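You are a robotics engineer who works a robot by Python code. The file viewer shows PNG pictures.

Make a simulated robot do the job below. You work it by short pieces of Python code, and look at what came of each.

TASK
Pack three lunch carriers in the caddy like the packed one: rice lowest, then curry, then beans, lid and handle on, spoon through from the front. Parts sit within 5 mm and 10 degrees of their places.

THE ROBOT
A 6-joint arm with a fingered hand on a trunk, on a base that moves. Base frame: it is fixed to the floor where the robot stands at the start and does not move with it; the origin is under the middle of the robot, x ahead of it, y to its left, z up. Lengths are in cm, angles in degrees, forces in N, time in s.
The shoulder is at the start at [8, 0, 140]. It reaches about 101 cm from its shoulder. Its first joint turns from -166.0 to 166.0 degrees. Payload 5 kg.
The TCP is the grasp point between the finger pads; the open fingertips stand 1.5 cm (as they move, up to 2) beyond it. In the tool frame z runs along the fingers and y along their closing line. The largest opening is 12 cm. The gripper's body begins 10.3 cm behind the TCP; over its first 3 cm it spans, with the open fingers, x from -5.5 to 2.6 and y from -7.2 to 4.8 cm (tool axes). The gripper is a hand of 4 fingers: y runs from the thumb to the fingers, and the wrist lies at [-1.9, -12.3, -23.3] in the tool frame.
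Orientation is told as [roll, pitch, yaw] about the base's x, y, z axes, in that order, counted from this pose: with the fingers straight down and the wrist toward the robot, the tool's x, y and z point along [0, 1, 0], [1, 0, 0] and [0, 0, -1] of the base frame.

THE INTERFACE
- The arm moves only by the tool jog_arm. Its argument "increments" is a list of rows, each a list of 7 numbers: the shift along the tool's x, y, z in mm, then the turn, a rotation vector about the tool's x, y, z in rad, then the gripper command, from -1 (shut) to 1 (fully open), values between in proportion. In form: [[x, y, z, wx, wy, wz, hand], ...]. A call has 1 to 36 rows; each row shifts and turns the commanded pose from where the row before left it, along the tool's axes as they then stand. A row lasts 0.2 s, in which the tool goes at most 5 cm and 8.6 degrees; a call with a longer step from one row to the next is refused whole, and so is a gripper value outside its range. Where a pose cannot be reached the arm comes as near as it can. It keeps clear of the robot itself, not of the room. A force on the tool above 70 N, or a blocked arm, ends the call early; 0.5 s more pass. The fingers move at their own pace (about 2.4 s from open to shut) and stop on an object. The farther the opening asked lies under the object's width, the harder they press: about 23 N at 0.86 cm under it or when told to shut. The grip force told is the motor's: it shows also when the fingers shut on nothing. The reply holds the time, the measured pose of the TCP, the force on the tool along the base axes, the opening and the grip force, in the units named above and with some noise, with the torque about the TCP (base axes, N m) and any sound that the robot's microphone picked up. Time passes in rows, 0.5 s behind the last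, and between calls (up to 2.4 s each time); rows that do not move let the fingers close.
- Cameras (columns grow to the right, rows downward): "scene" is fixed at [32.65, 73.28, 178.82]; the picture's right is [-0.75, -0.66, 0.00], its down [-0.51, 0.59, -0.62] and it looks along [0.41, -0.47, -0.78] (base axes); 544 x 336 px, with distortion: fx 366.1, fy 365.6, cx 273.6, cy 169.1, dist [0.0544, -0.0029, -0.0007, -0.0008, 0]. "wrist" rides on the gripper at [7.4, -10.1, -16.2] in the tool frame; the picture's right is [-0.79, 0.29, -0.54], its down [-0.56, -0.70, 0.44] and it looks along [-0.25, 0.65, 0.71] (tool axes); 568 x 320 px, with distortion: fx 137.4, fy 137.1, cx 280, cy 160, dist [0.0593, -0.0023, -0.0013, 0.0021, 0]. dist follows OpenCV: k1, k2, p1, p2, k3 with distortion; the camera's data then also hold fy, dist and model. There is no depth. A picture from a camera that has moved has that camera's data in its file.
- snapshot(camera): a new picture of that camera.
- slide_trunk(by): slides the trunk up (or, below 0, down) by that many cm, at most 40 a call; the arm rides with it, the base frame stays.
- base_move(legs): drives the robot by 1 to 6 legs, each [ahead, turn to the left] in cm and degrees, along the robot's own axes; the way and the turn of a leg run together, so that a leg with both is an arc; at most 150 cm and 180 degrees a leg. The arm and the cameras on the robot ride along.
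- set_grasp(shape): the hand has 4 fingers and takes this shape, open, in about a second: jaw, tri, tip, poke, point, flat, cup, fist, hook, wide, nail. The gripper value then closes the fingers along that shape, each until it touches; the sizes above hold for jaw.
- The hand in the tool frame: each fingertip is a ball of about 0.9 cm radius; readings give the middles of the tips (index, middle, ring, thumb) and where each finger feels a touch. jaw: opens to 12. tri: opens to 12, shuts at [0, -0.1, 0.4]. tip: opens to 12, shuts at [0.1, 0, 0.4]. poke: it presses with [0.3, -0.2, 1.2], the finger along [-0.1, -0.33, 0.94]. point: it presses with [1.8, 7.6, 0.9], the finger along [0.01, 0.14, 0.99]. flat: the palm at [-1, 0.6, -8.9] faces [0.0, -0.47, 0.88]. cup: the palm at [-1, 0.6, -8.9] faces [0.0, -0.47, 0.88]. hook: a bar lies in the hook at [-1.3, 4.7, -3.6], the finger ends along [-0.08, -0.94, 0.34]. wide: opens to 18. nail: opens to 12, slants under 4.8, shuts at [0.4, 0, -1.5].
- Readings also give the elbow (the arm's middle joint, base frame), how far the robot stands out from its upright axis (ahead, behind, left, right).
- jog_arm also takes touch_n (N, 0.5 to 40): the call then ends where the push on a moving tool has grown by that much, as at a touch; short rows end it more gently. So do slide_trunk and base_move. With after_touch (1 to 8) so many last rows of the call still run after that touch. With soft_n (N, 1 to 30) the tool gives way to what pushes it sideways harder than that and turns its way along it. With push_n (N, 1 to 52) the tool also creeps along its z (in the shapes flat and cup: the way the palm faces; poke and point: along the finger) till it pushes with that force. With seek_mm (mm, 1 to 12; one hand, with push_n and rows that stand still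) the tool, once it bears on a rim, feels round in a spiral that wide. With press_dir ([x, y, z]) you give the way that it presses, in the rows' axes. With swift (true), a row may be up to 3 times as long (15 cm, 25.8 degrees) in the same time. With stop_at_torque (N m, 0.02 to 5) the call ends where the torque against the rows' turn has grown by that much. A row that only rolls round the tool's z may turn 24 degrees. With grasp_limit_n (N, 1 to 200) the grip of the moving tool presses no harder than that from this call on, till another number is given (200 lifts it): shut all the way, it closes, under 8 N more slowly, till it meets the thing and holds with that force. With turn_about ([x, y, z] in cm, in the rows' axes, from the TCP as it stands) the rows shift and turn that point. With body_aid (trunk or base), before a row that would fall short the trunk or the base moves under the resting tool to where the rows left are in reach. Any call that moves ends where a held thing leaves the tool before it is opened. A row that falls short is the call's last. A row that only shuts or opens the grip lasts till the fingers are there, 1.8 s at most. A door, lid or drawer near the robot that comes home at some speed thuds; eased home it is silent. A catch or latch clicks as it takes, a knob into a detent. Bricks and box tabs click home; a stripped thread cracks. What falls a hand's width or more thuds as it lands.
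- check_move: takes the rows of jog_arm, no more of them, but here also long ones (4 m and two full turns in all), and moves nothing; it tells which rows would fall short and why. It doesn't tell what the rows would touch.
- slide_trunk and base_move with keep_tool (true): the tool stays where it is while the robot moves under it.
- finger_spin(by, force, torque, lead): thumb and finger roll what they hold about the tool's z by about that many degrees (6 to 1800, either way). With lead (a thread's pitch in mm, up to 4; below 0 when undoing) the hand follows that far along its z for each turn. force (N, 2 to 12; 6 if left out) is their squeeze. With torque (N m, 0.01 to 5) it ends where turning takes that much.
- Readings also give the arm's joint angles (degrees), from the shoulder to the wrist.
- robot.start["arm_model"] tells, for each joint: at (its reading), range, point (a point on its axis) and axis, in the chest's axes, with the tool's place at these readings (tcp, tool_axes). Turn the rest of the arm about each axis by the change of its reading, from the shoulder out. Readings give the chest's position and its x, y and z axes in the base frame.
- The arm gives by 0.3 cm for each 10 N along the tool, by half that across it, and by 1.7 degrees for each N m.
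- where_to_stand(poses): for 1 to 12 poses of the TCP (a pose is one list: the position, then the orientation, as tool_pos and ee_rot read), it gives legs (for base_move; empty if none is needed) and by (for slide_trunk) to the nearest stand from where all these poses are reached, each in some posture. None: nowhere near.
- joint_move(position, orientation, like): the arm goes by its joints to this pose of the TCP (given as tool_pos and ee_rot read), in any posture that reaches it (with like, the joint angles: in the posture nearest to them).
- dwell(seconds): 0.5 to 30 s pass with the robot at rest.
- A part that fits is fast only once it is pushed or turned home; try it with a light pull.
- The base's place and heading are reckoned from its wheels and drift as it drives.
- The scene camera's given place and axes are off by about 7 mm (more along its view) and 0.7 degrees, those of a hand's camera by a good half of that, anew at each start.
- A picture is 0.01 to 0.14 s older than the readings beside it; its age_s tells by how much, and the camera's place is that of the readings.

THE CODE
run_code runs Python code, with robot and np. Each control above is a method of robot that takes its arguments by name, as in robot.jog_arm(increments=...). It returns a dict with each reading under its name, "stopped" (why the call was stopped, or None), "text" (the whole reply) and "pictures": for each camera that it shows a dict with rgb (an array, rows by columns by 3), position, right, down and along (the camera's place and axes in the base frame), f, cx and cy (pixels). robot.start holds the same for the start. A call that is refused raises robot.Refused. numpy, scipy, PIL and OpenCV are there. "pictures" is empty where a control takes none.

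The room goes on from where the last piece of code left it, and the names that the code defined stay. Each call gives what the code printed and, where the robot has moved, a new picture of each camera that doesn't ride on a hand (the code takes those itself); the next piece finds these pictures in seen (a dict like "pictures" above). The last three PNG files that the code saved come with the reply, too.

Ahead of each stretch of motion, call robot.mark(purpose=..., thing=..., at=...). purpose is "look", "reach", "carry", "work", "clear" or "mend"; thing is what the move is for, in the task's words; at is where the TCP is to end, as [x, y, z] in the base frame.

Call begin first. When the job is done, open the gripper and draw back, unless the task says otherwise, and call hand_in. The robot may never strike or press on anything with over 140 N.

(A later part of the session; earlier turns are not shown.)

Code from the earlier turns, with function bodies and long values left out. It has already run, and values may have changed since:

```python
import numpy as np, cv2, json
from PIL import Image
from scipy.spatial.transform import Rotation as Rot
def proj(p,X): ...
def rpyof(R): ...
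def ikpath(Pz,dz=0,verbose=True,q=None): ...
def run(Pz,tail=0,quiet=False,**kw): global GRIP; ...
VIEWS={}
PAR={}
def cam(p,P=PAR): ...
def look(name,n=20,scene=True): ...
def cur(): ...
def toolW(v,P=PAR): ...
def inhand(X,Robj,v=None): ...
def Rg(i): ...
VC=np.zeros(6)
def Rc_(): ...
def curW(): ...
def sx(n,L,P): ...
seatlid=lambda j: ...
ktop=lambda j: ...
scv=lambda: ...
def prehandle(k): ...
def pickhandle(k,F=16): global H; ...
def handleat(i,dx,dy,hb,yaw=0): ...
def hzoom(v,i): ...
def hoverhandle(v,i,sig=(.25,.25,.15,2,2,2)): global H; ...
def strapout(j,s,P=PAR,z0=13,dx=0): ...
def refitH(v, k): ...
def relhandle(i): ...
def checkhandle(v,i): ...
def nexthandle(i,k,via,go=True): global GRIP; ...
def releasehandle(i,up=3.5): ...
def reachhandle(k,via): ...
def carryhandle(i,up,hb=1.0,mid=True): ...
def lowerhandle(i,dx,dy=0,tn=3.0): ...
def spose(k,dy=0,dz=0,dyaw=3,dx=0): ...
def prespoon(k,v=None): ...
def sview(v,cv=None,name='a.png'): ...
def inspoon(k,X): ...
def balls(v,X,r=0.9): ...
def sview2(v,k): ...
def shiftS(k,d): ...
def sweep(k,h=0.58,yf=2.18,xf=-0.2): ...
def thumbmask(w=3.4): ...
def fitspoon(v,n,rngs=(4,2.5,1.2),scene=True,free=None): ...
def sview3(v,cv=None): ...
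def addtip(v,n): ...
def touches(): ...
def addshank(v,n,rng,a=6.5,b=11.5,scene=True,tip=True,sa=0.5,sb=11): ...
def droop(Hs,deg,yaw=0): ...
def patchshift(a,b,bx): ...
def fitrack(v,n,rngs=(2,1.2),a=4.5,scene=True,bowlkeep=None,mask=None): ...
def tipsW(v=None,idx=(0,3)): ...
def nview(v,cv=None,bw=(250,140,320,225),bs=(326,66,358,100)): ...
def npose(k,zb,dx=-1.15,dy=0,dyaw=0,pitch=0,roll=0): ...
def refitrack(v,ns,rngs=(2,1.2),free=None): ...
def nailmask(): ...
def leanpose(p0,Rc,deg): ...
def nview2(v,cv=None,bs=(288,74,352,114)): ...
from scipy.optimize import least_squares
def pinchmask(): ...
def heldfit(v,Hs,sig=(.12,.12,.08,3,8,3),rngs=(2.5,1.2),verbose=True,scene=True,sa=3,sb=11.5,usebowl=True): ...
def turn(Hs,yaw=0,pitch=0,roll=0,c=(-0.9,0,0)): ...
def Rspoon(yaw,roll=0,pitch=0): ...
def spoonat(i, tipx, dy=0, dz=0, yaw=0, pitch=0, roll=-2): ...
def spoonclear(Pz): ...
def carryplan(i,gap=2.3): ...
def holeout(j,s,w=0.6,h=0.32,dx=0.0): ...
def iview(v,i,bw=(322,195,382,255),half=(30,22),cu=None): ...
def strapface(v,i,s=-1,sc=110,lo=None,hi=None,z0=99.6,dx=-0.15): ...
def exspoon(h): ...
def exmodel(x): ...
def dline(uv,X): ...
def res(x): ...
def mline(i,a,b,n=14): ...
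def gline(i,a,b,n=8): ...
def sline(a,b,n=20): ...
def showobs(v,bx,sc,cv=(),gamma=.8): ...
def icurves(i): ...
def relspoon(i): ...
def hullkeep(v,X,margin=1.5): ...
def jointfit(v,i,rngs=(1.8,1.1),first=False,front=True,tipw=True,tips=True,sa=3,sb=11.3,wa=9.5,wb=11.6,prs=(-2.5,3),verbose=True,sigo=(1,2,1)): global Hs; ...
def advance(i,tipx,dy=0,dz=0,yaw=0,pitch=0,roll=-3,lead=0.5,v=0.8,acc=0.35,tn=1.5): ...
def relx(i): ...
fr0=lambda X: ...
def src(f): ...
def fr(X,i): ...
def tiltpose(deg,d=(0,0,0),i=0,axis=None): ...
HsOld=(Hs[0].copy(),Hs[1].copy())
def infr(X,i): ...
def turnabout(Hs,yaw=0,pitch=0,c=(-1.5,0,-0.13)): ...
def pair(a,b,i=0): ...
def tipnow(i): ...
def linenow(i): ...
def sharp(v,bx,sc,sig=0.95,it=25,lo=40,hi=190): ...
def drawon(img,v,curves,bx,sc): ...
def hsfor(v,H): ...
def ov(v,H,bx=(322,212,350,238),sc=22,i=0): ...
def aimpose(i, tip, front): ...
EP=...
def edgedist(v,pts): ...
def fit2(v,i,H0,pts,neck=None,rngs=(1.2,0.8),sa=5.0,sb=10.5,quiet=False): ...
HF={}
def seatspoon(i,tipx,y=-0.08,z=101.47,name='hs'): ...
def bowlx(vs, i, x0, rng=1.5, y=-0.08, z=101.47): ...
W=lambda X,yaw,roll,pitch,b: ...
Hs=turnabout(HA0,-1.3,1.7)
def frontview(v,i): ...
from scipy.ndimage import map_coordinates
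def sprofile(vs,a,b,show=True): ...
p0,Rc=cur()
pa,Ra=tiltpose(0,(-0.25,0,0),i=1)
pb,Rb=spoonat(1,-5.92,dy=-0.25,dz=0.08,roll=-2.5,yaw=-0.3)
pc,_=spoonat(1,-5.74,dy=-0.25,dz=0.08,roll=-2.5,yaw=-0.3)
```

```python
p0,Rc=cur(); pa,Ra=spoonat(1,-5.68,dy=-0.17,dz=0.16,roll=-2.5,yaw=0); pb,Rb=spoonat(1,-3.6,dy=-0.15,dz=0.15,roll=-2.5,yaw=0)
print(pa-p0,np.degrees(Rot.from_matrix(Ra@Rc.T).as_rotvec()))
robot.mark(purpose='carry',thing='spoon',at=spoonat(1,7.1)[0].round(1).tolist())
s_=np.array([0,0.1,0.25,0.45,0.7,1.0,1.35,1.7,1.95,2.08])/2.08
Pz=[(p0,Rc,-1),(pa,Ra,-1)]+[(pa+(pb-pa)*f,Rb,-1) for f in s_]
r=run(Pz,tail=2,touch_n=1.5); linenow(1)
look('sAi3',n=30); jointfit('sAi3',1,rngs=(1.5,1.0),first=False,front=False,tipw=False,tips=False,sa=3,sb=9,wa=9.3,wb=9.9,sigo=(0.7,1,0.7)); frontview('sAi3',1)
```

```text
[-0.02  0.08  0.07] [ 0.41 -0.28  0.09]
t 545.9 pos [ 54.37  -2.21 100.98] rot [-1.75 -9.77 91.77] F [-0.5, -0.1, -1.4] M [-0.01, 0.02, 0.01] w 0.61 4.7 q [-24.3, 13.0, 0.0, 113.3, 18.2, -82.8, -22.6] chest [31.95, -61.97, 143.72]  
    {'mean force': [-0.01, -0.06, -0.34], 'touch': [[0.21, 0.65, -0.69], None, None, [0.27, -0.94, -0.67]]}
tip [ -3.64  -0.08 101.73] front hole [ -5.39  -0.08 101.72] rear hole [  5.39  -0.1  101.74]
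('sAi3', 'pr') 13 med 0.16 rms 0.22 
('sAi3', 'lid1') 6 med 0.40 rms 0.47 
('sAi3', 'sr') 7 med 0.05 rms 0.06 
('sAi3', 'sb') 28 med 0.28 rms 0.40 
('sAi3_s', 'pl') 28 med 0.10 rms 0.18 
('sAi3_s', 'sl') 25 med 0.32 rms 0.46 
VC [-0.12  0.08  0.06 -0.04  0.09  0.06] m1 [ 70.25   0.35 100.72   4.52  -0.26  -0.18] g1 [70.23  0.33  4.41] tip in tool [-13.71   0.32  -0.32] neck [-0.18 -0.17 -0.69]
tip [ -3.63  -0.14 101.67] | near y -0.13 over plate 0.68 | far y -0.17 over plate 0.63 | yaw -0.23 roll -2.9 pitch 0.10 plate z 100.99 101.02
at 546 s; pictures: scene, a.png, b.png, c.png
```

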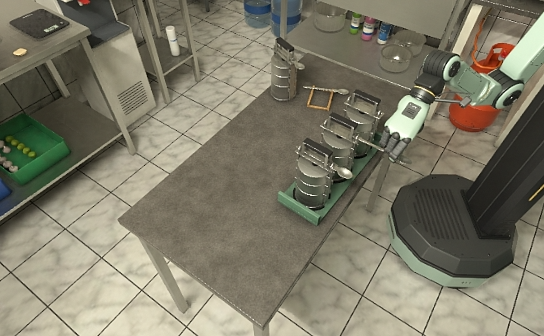

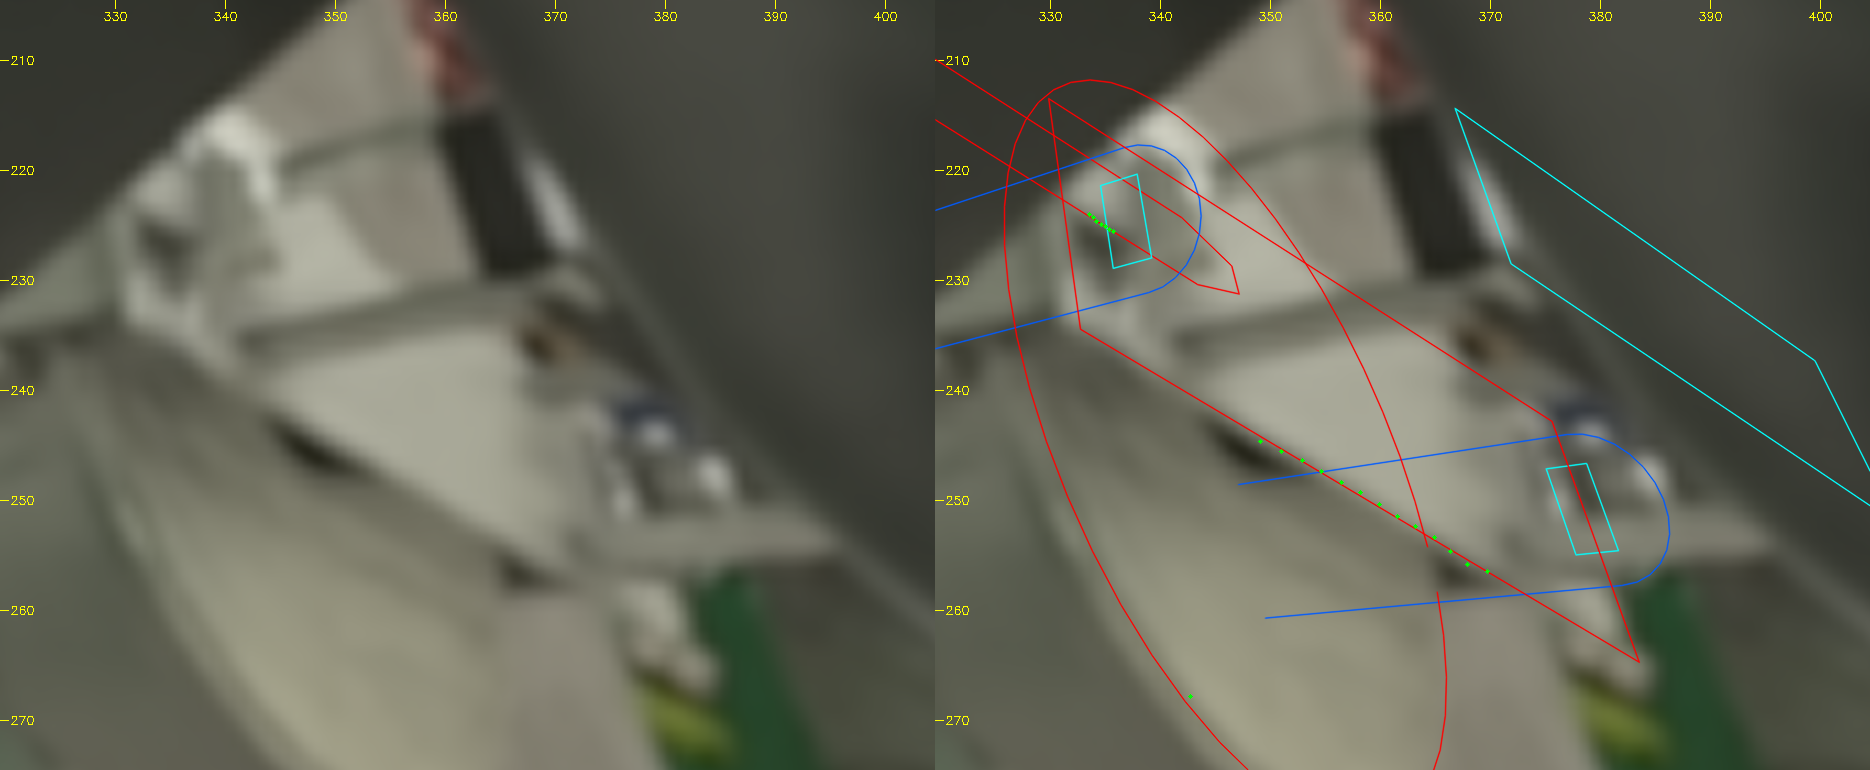

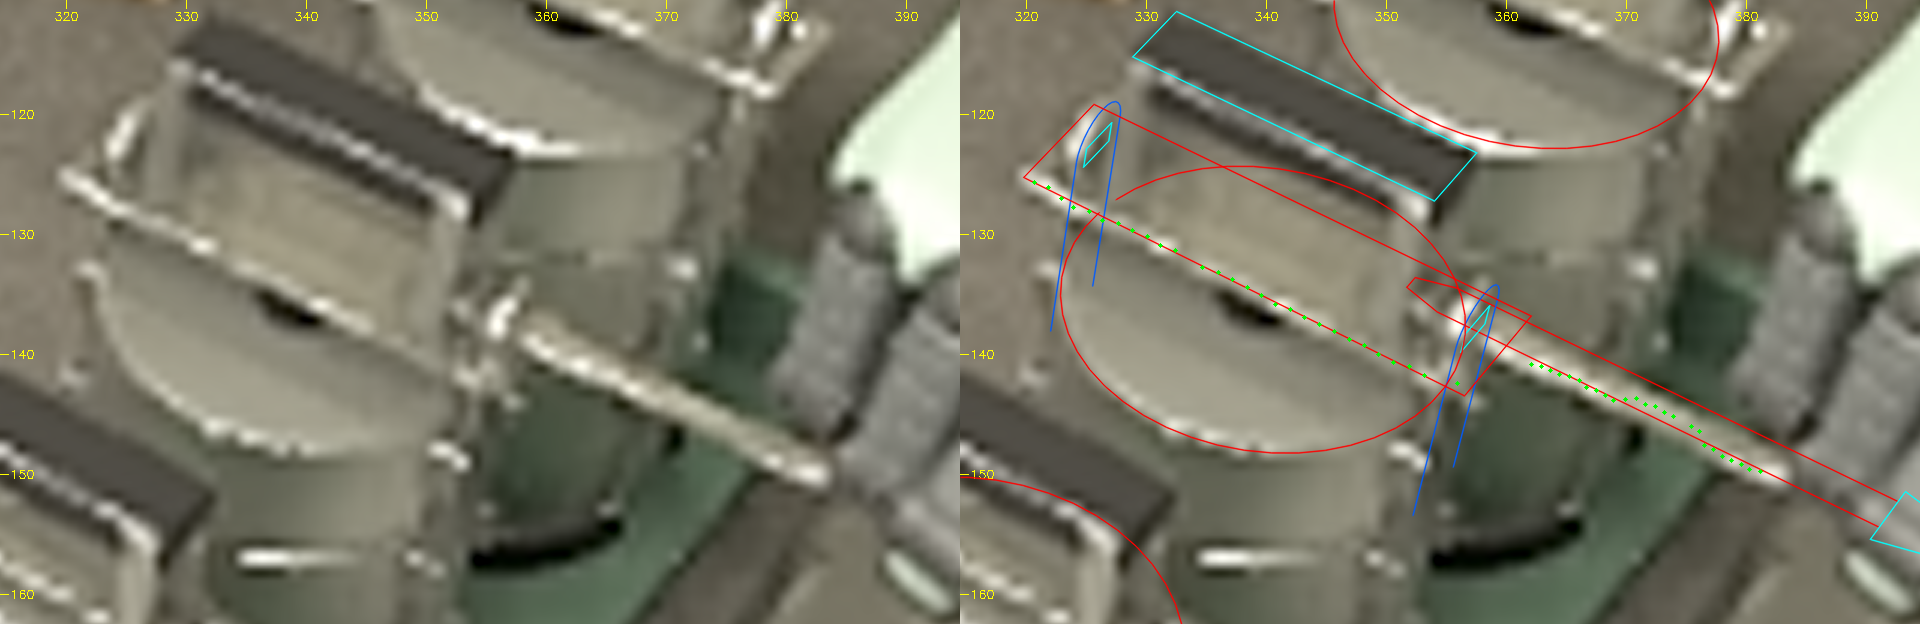

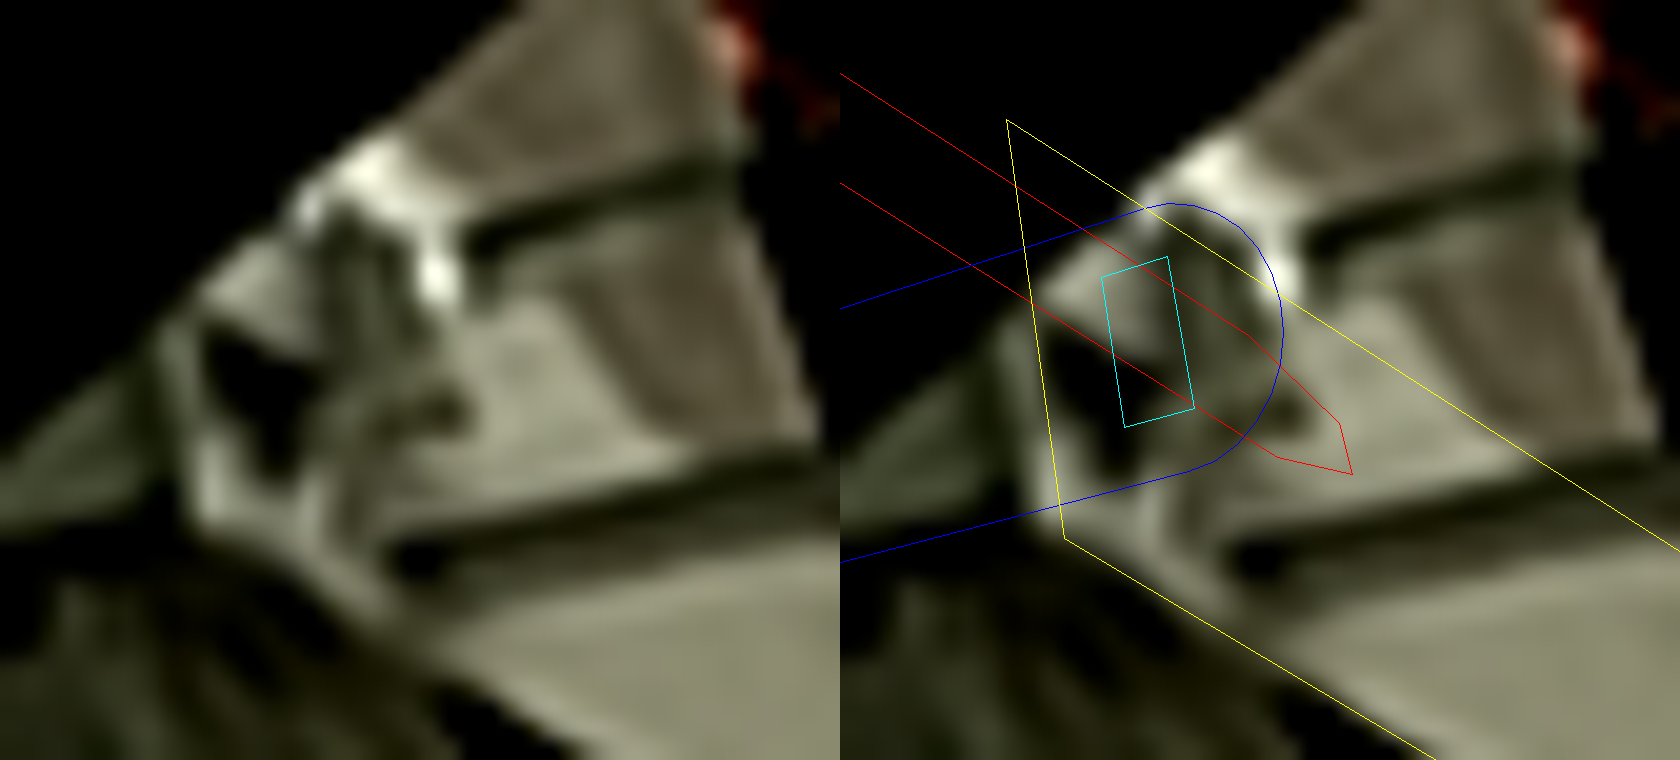

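```python
ZH=101.66
advance(1,4.7,dy=-0.12,dz=0.04,pitch=-0.4,roll=-2.5,lead=3.0,v=1.0,acc=0.3,tn=1.6); linenow(1)
look('sAj1',n=40); PAR['v_sAj1'][:]=VC; Hp=(Hs[0].copy(),Hs[1].copy())
print('bowl',patchshift('sAi3','sAj1',(249,161,262,178)))
jointfit('sAj1',1,rngs=(1.5,1.0),first=False,front=False,tipw=False,tips=False,sa=5.0,sb=11,wa=9.3,wb=11.0,prs=(1,3.4),sigo=(0.5,1,0.5))
Image.fromarray(np.hstack([ov('sAj1',Hp,bx=(322,208,362,242),sc=22,i=1),ov('sAj1',Hs,bx=(322,208,362,242),sc=22,i=1)])).save('c.png')
```

```text
rows 13 d [ 8.31  0.55 -0.08] [ 0.42 -0.47  0.23]
t 550.0 pos [ 62.7   -1.72 100.81] rot [ -2.47 -10.46  91.99] F [-0.9, -0.5, 0.1] M [0.03, 0.02, -0.03] w 0.6 5.0 q [-15.6, 18.0, 0.0, 105.3, 24.2, -81.7, -31.0] chest [31.94, -61.97, 143.72]  
    {'touch': [[0.17, 0.62, -0.78], None, [-4.81, 2.11, -4.36], [0.19, -0.94, -0.75]]}
0 [ 0.44  1.16 -1.4 ] [0.17, 0.62, -0.78] r 0.87 contact over centre by -0.62 dx -0.27
1 [-1.08 -0.43 -6.71] no touch
3 [ 0.26 -1.61 -1.64] [0.19, -0.94, -0.75] r 1.12 contact over centre by -0.89 dx -0.07
tip [  4.71  -0.21 101.67] front hole [ -5.39  -0.19 101.56] rear hole [  5.39  -0.21 101.68]
bowl [-0.08  0.25]
('sAj1', 'pr') 13 med 0.47 rms 0.45 
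('sAj1', 'lid1') 7 med 0.09 rms 0.22 
('sAj1', 'sr') 6 med 0.01 rms 0.12 
('sAj1', 'sl') 3 med 0.37 rms 0.39 
('sAj1', 'sb') 23 med 0.35 rms 0.40 
('sAj1_s', 'pl') 27 med 0.10 rms 0.19 
('sAj1_s', 'sl') 24 med 0.13 rms 0.20 
VC [-0.1   0.2   0.07 -0.05  0.07  0.1 ] m1 [ 70.25   0.35 100.72   4.52  -0.26  -0.18] g1 [70.23  0.33  4.41] tip in tool [-13.71   0.44  -0.27] neck [-0.19 -0.18 -0.68]
tip [  4.75   0.04 101.65] | near y -0.04 over plate 0.56 | far y 0.05 over plate 0.64 | yaw 0.48 roll -2.1 pitch -0.56 plate z 100.99 101.02
at 550 s; pictures: scene, a.png, b.png, c.png
```

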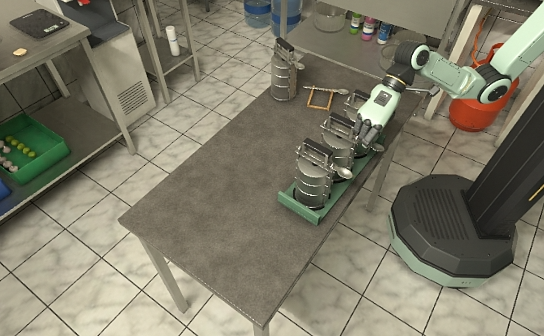

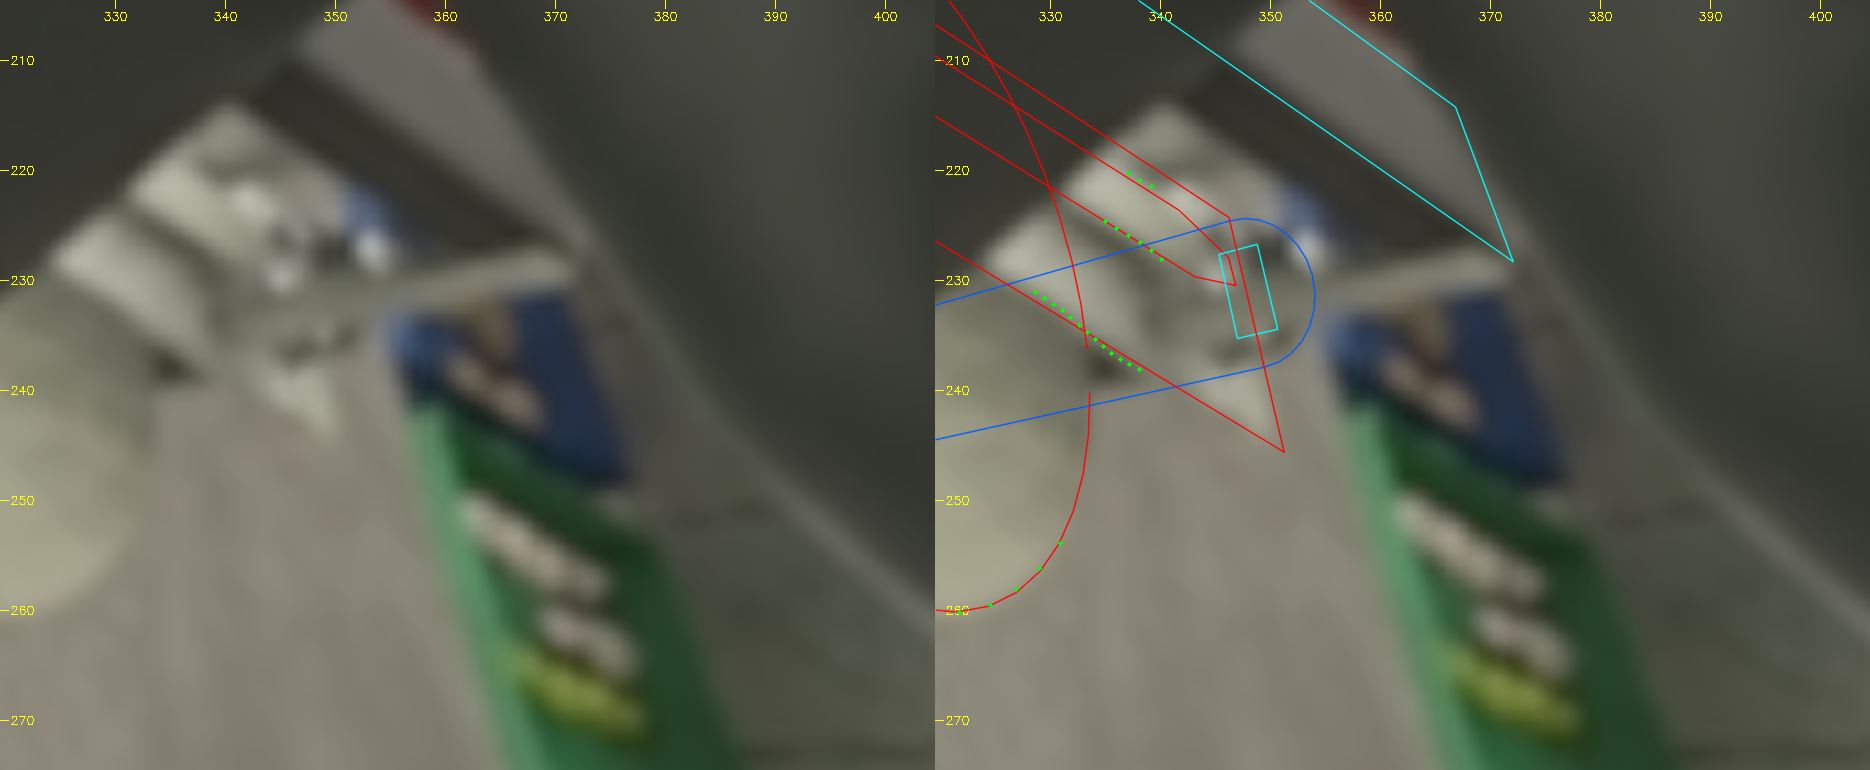

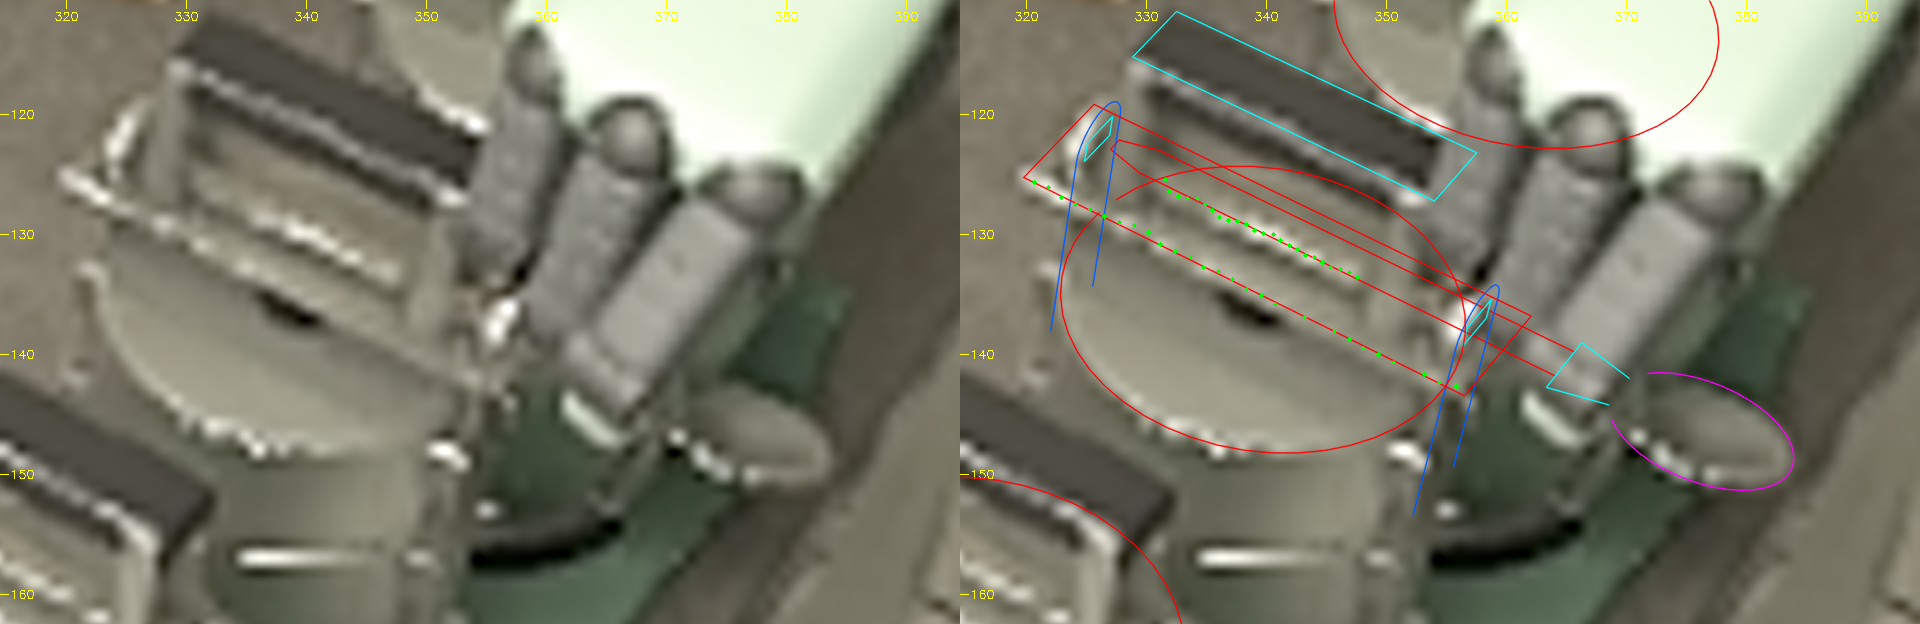

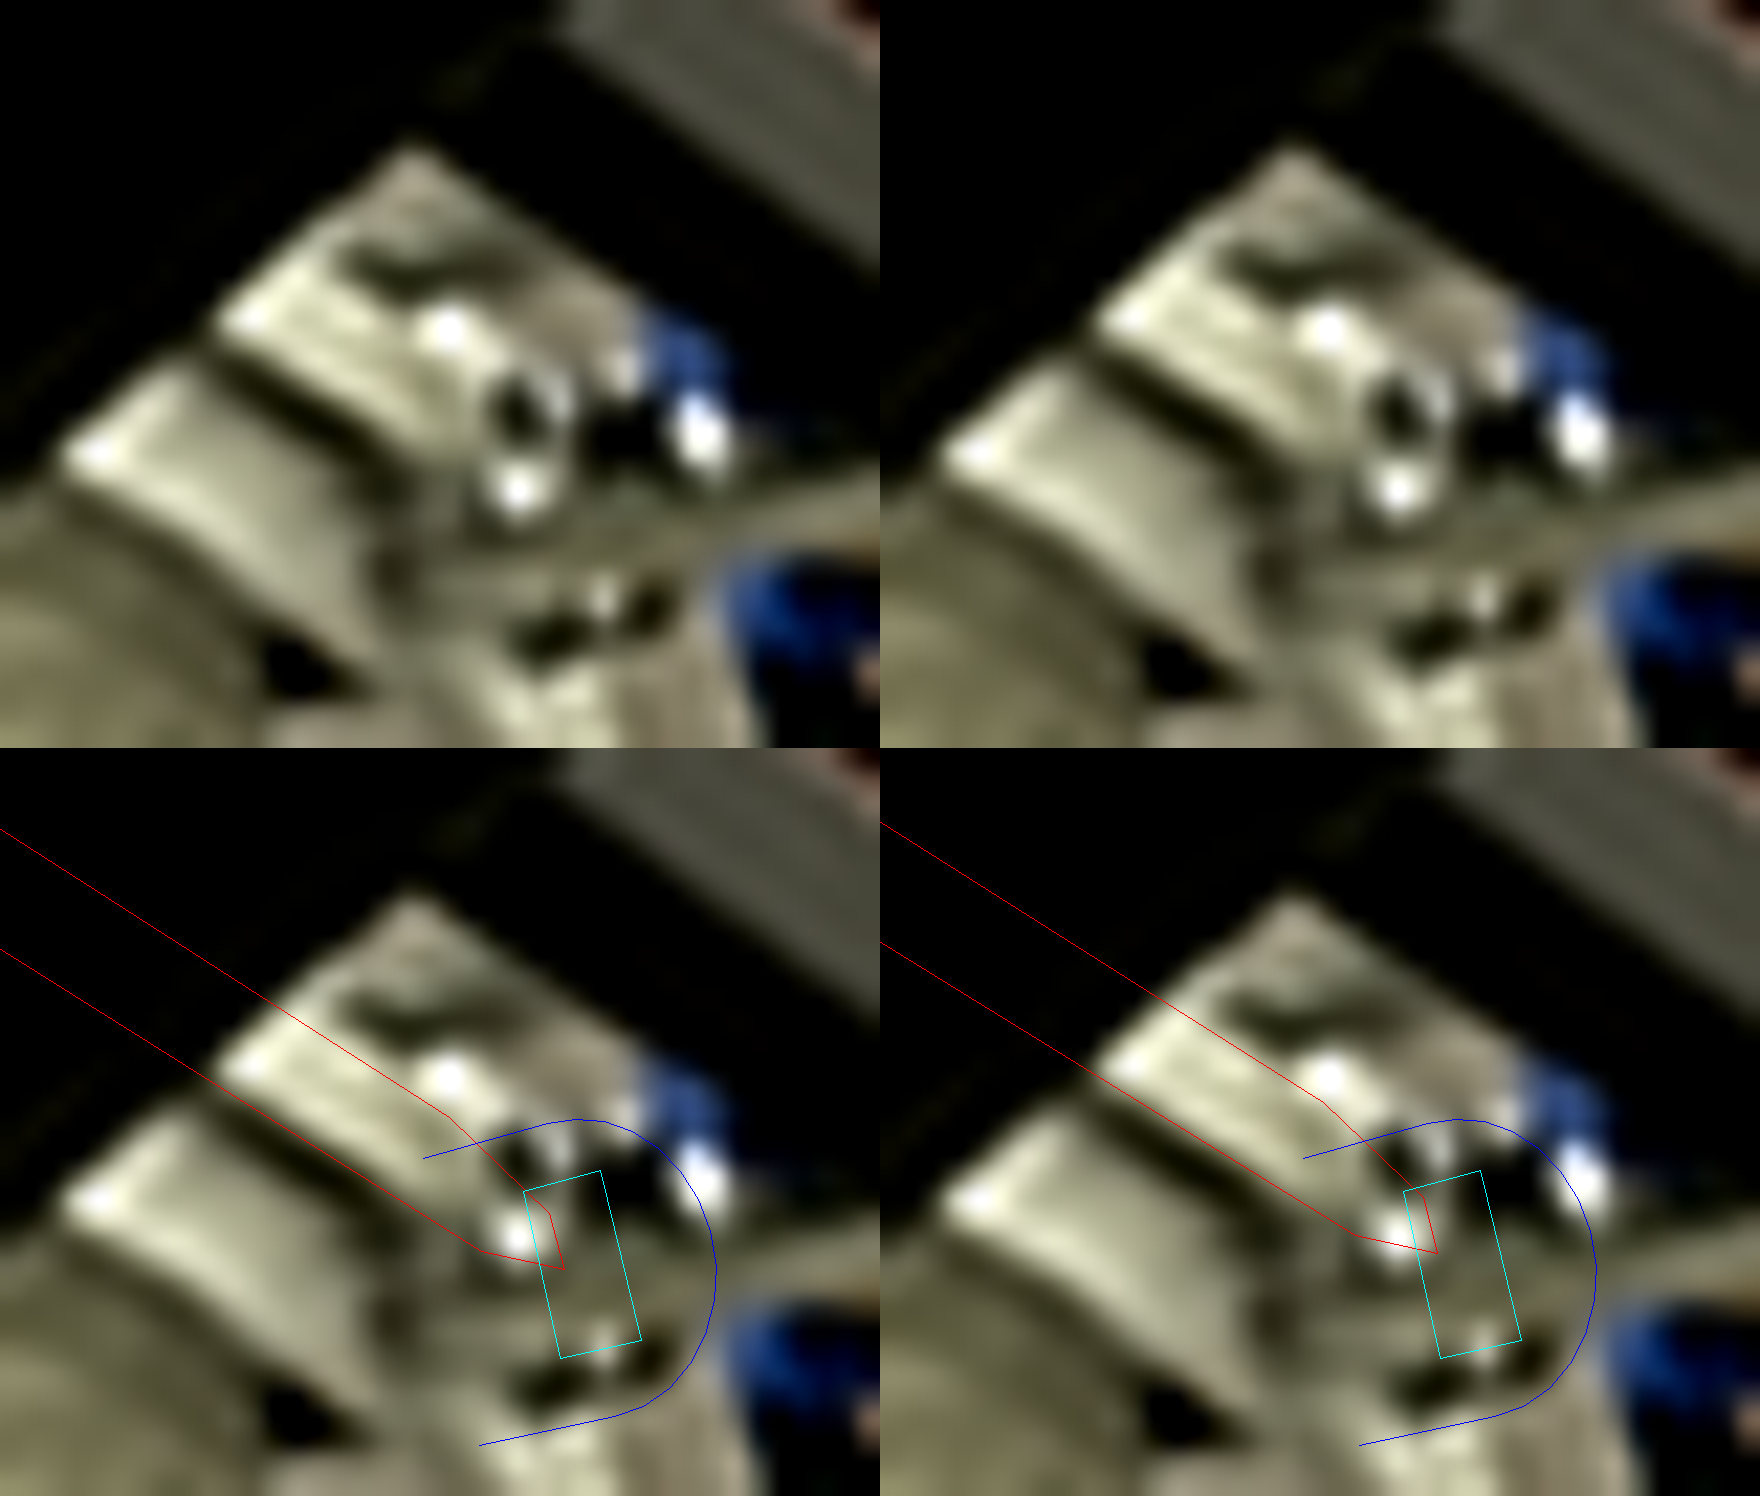

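```python
PIN=np.array([0.05,-0.2,-0.72]); HA1=(Hs[0].copy(),Hs[1].copy()); t1,R1_=toolW('sAj1')
def tilt2(deg,d,i,yaw=0,lean=0):
    p0,Rc=cur(); F=Rc_().T@Rg(i)
    R1=F@Rot.from_rotvec(np.radians([lean,0,yaw])).as_matrix()@F.T@Rc@Rot.from_rotvec([0,-np.radians(deg),0]).as_matrix()
    return p0+Rc@PIN-R1@PIN+F@np.array(d,float),R1
fs=[0,0.12,0.32,0.55,0.78,0.93,1]
Pz=[(*tilt2(9.5*f,(0.25*f*f,0,-0.05*f),1,yaw=-0.8*f,lean=-1.2*f),-1) for f in fs]; print(rpyof(Pz[-1][1])); ikpath(Pz)
r=run(Pz,tail=3,touch_n=2.5); print(r['fingertips'])
t,R=curW(); print('pinch',infr(t+R@[0.54,-0.21,-0.75],1))
look('sAj2',n=40); PAR['v_sAj2'][:]=VC
t4,R4=toolW('sAj2'); Hs=inhand(t1+R1_@HA1[0]+(t4+R4@PIN)-(t1+R1_@PIN),R1_@HA1[1],'sAj2'); print(Hs[0]+Hs[1]@[-1.5,0,-0.13],Hs[0]+Hs[1]@[12.64,0,-0.13])
Image.fromarray(np.hstack([ov('sAj2',Hs,bx=(320,212,350,240),sc=24,i=1),ov('sBj3',HF['sBj3'],bx=(320,212,350,240),sc=24,i=0)])).save('c.png')
hsfor('sAj2',Hs); pair('sAj1','sAj2',1)
```

```text
[-12.02  -9.26  91.19]
rows 6 ikerr 0.01 qmin [-20.  16.   0. 105.  13. -82. -31.] qmax [-16.  18.   0. 109.  24. -79. -31.] dq 2.0 elbow zmin [ 45. -44. 106.]
t 552.0 pos [ 63.21  -1.58 100.67] rot [-11.65  -8.96  91.14] F [-0.5, -0.5, 0.9] M [0.0, -0.02, -0.01] w 0.57 3.0 q [-19.6, 16.4, 0.0, 108.2, 13.7, -79.0, -31.2] chest [31.96, -61.97, 143.72]  
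    {'mean force': [0.39, 0.15, 0.06], 'touch': [[0.67, 0.51, -0.65], None, None, [0.52, -0.96, -0.72]]}
[[0.5, 1.05, -1.48], [-1.13, -0.43, -6.45], [-3.33, -0.7, -7.27], [0.27, -1.56, -1.65]]
pinch [ -9.12   0.07 101.32]
[ 0.4  -0.21 -0.76] [-13.43   0.61   2.06]
at 552 s; pictures: scene, c.png, a.png, b.png
```

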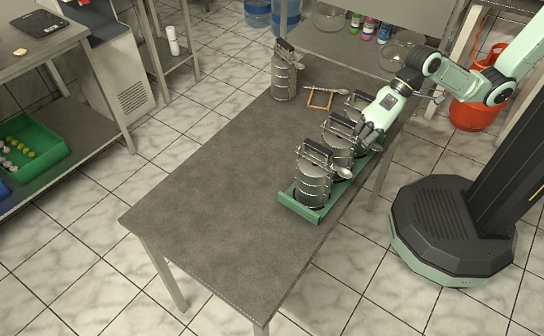

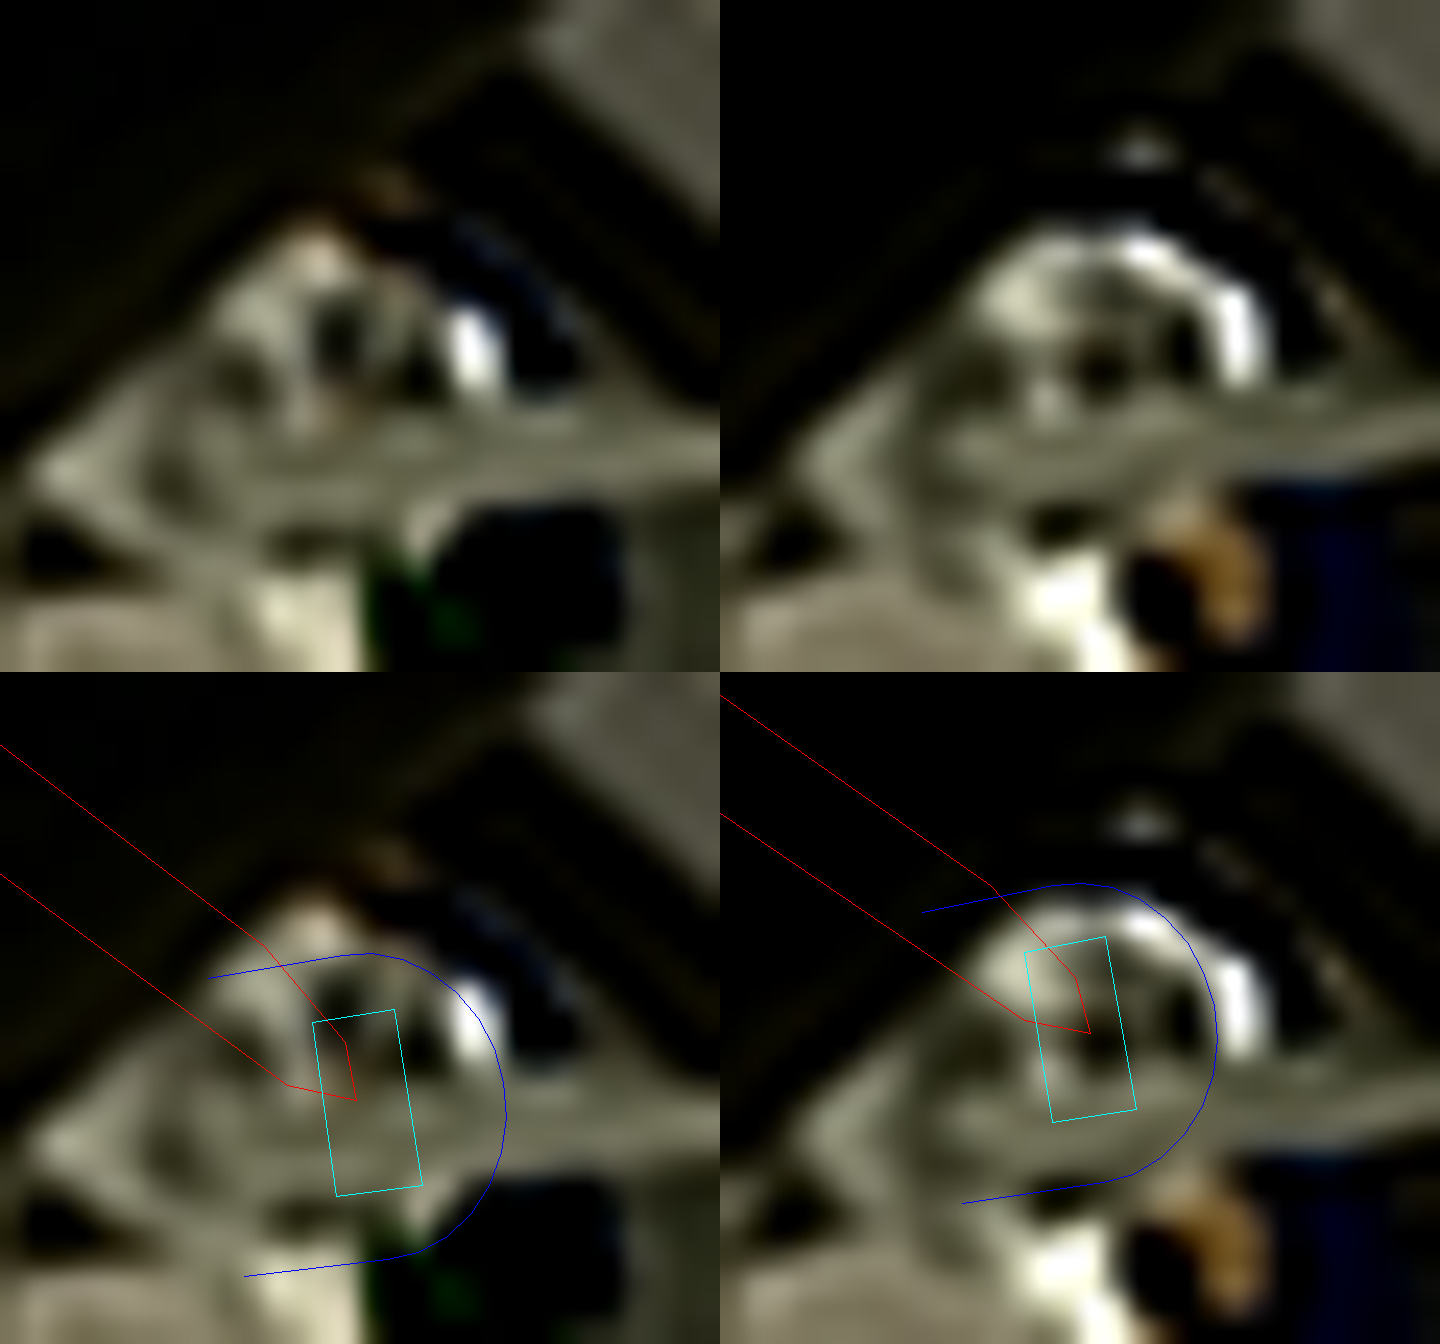

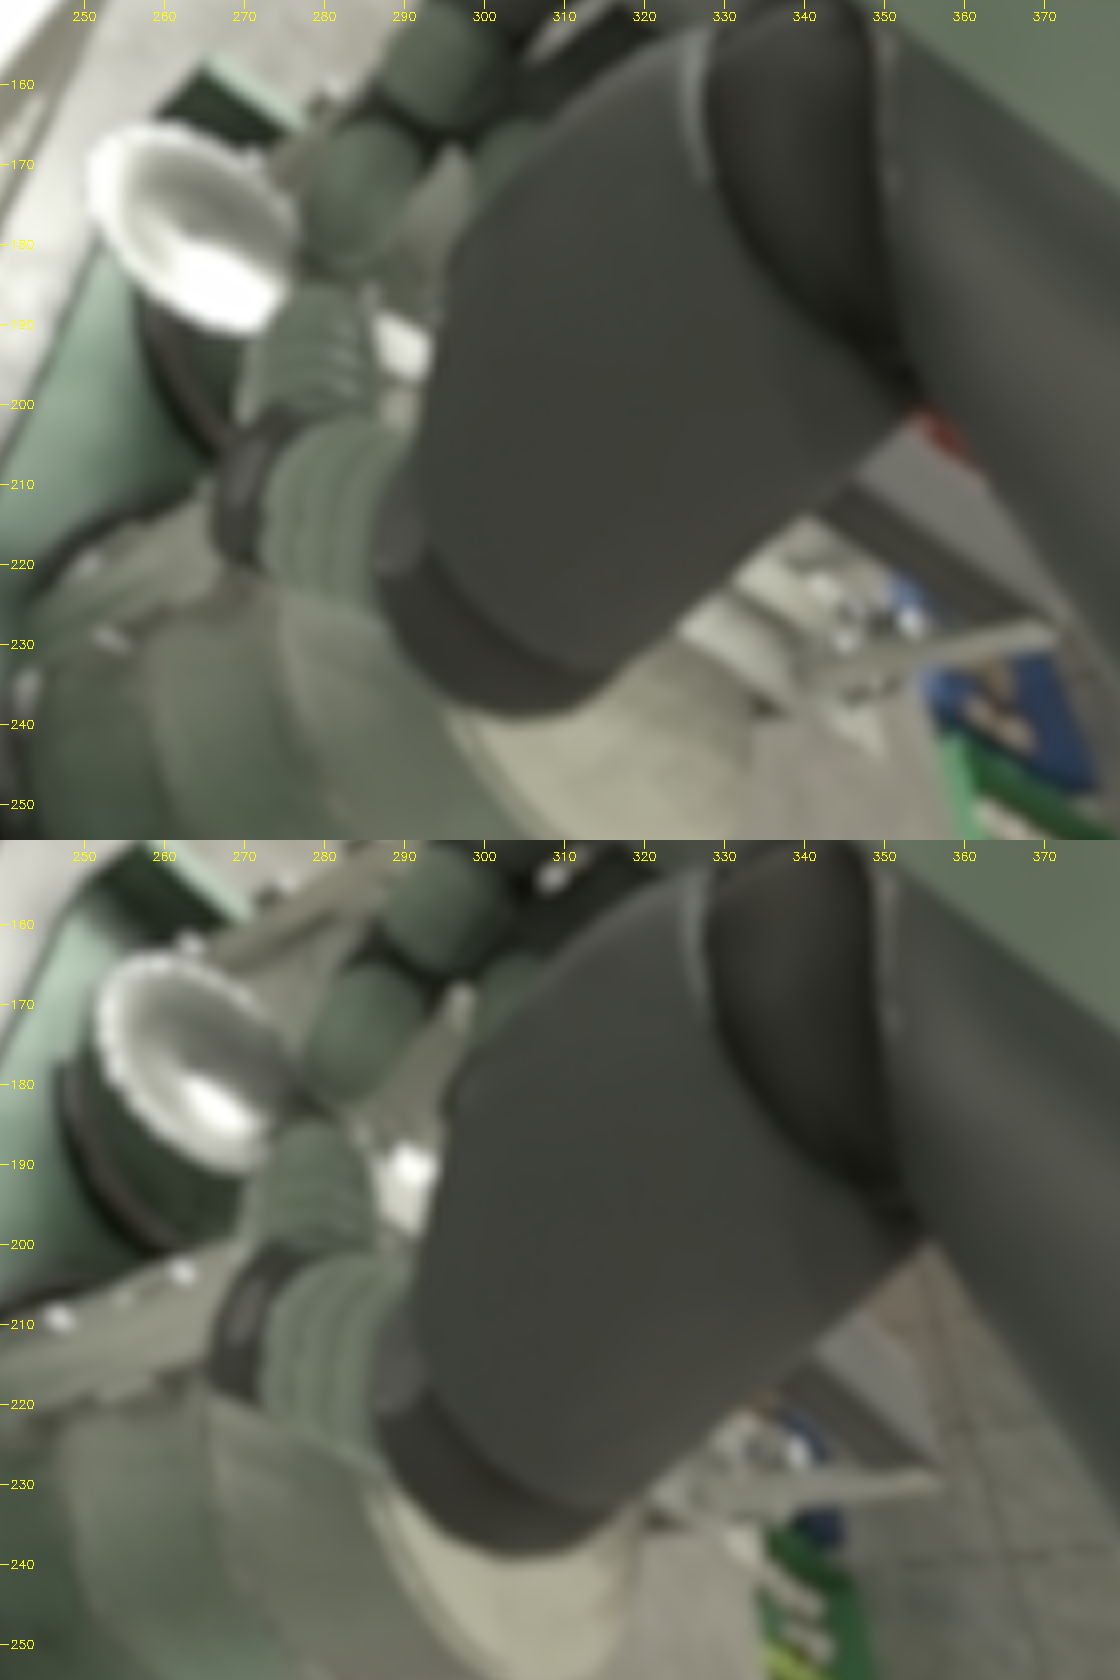

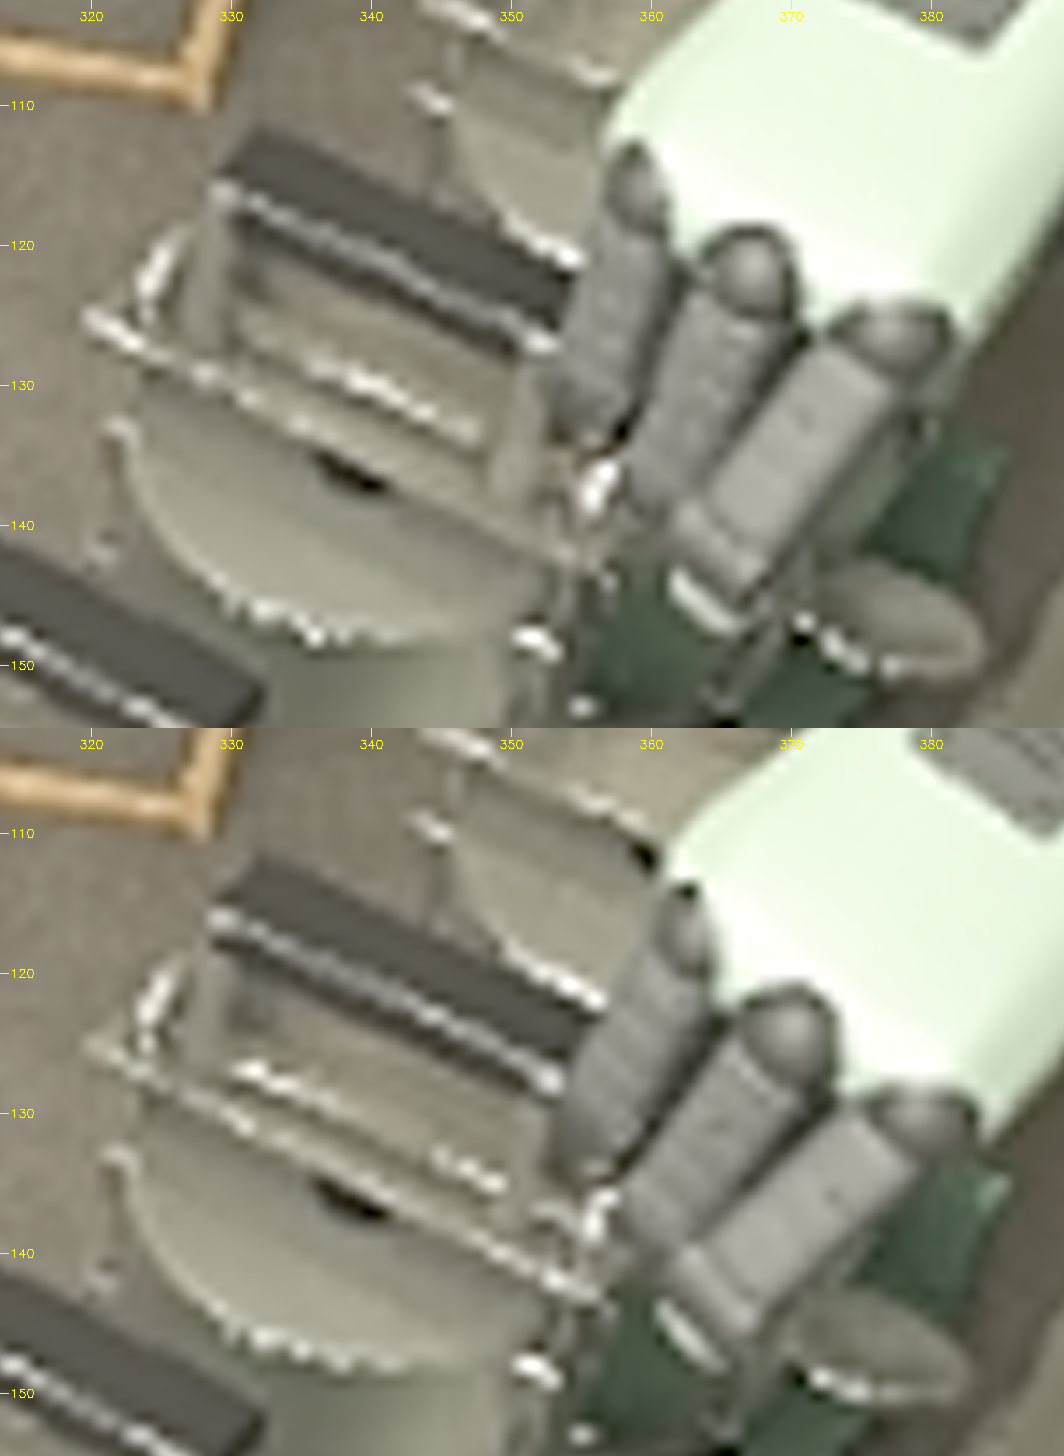

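```python
def rimuv(v,guess,r=2.2):
    g=VIEWS[v]['rgb'].astype(float).mean(2); u=np.array(guess,float)
    for _ in range(6):
        yy,xx=np.mgrid[int(u[1])-4:int(u[1])+6,int(u[0])-4:int(u[0])+6]; w=np.exp(-((xx-u[0])**2+(yy-u[1])**2)/(2*1.3**2))*np.maximum(g[yy,xx]-95,0)**2; u=np.array([(w*xx).sum(),(w*yy).sum()])/w.sum()
    return u
def onplane(v,u,i,x=5.39):
    f=lambda q:proj(cam(v),np.r_[PAR['g%d'%i][:2],0]+Rg(i)@[x,q[0],q[1]])[0]-u
    return least_squares(f,[0,102.5]).x
for q,gs in(('sBi5',(345,229)),('sBi6',(340,229.5)),('sBi7',(340,228.5)),('sBi9',(340.3,229)),('sBj1',(343,228)),('sBj2',(340,228)),('sBj3',(341,226))):
    u=rimuv(q,gs); print(q,u.round(2),onplane(q,u,0).round(2))
for q,gs in(('sAj1',(353.3,227.3)),('sAj2',(339.3,226))):
    u=rimuv(q,gs); print(q,u.round(2),onplane(q,u,1).round(2))
NK=np.array([0.5,-0.21,-0.75]); EP['sAj2']=[(329.3,225.8),(330.7,226.6)]
PAR['v_sAj2'][:3]=VC[:3]+[0,-0.17,0.12]
HF['sAj2']=fit2('sAj2',1,Hs,EP['sAj2'],NK,rngs=(1.5,1.0)); print(onplane('sAj2',rimuv('sAj2',(339.3,226)),1))
print(bowlx('sAj2_s',1,5.0,y=0,z=101.5),bowlx('sAj1_s',1,4.7,y=0,z=101.5))
Image.fromarray(np.hstack([ov('sAj2',HF['sAj2'],bx=(320,212,350,240),sc=24,i=1),ov('sBj3',HF['sBj3'],bx=(320,212,350,240),sc=24,i=0)])).save('c.png')
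```

```text
sBi5 [344.99 229.25] [  0.04 102.72]
sBi6 [340.08 229.68] [  0.04 102.7 ]
sBi7 [340.42 228.85] [ -0.02 102.66]
sBi9 [340.   228.64] [  0.06 102.62]
sBj1 [342.23 226.77] [  0.28 102.64]
sBj2 [340.11 226.47] [  0.14 102.61]
sBj3 [340.91 225.38] [  0.04 102.76]
sAj1 [353.32 227.13] [  0.44 102.63]
sAj2 [339.12 226.3 ] [  0.47 102.45]
sAj2 pinch [ -9.07  -0.06 101.36] front [  0.03 101.42] tip [  5.07   0.31 101.59] | in tool tip [-13.32   0.85   2.02] neck [ 0.5  -0.23 -0.74] VC [-0.08  0.09  0.11] edge [ 0.09 -0.06] ['pr', 'barr', 'bare', 'lid', 'sb', 'pl', 'sl']
[  0.35 102.5 ]
(np.float64(5.06), 14) (np.float64(4.8), 14)
at 552 s; pictures: c.png
```

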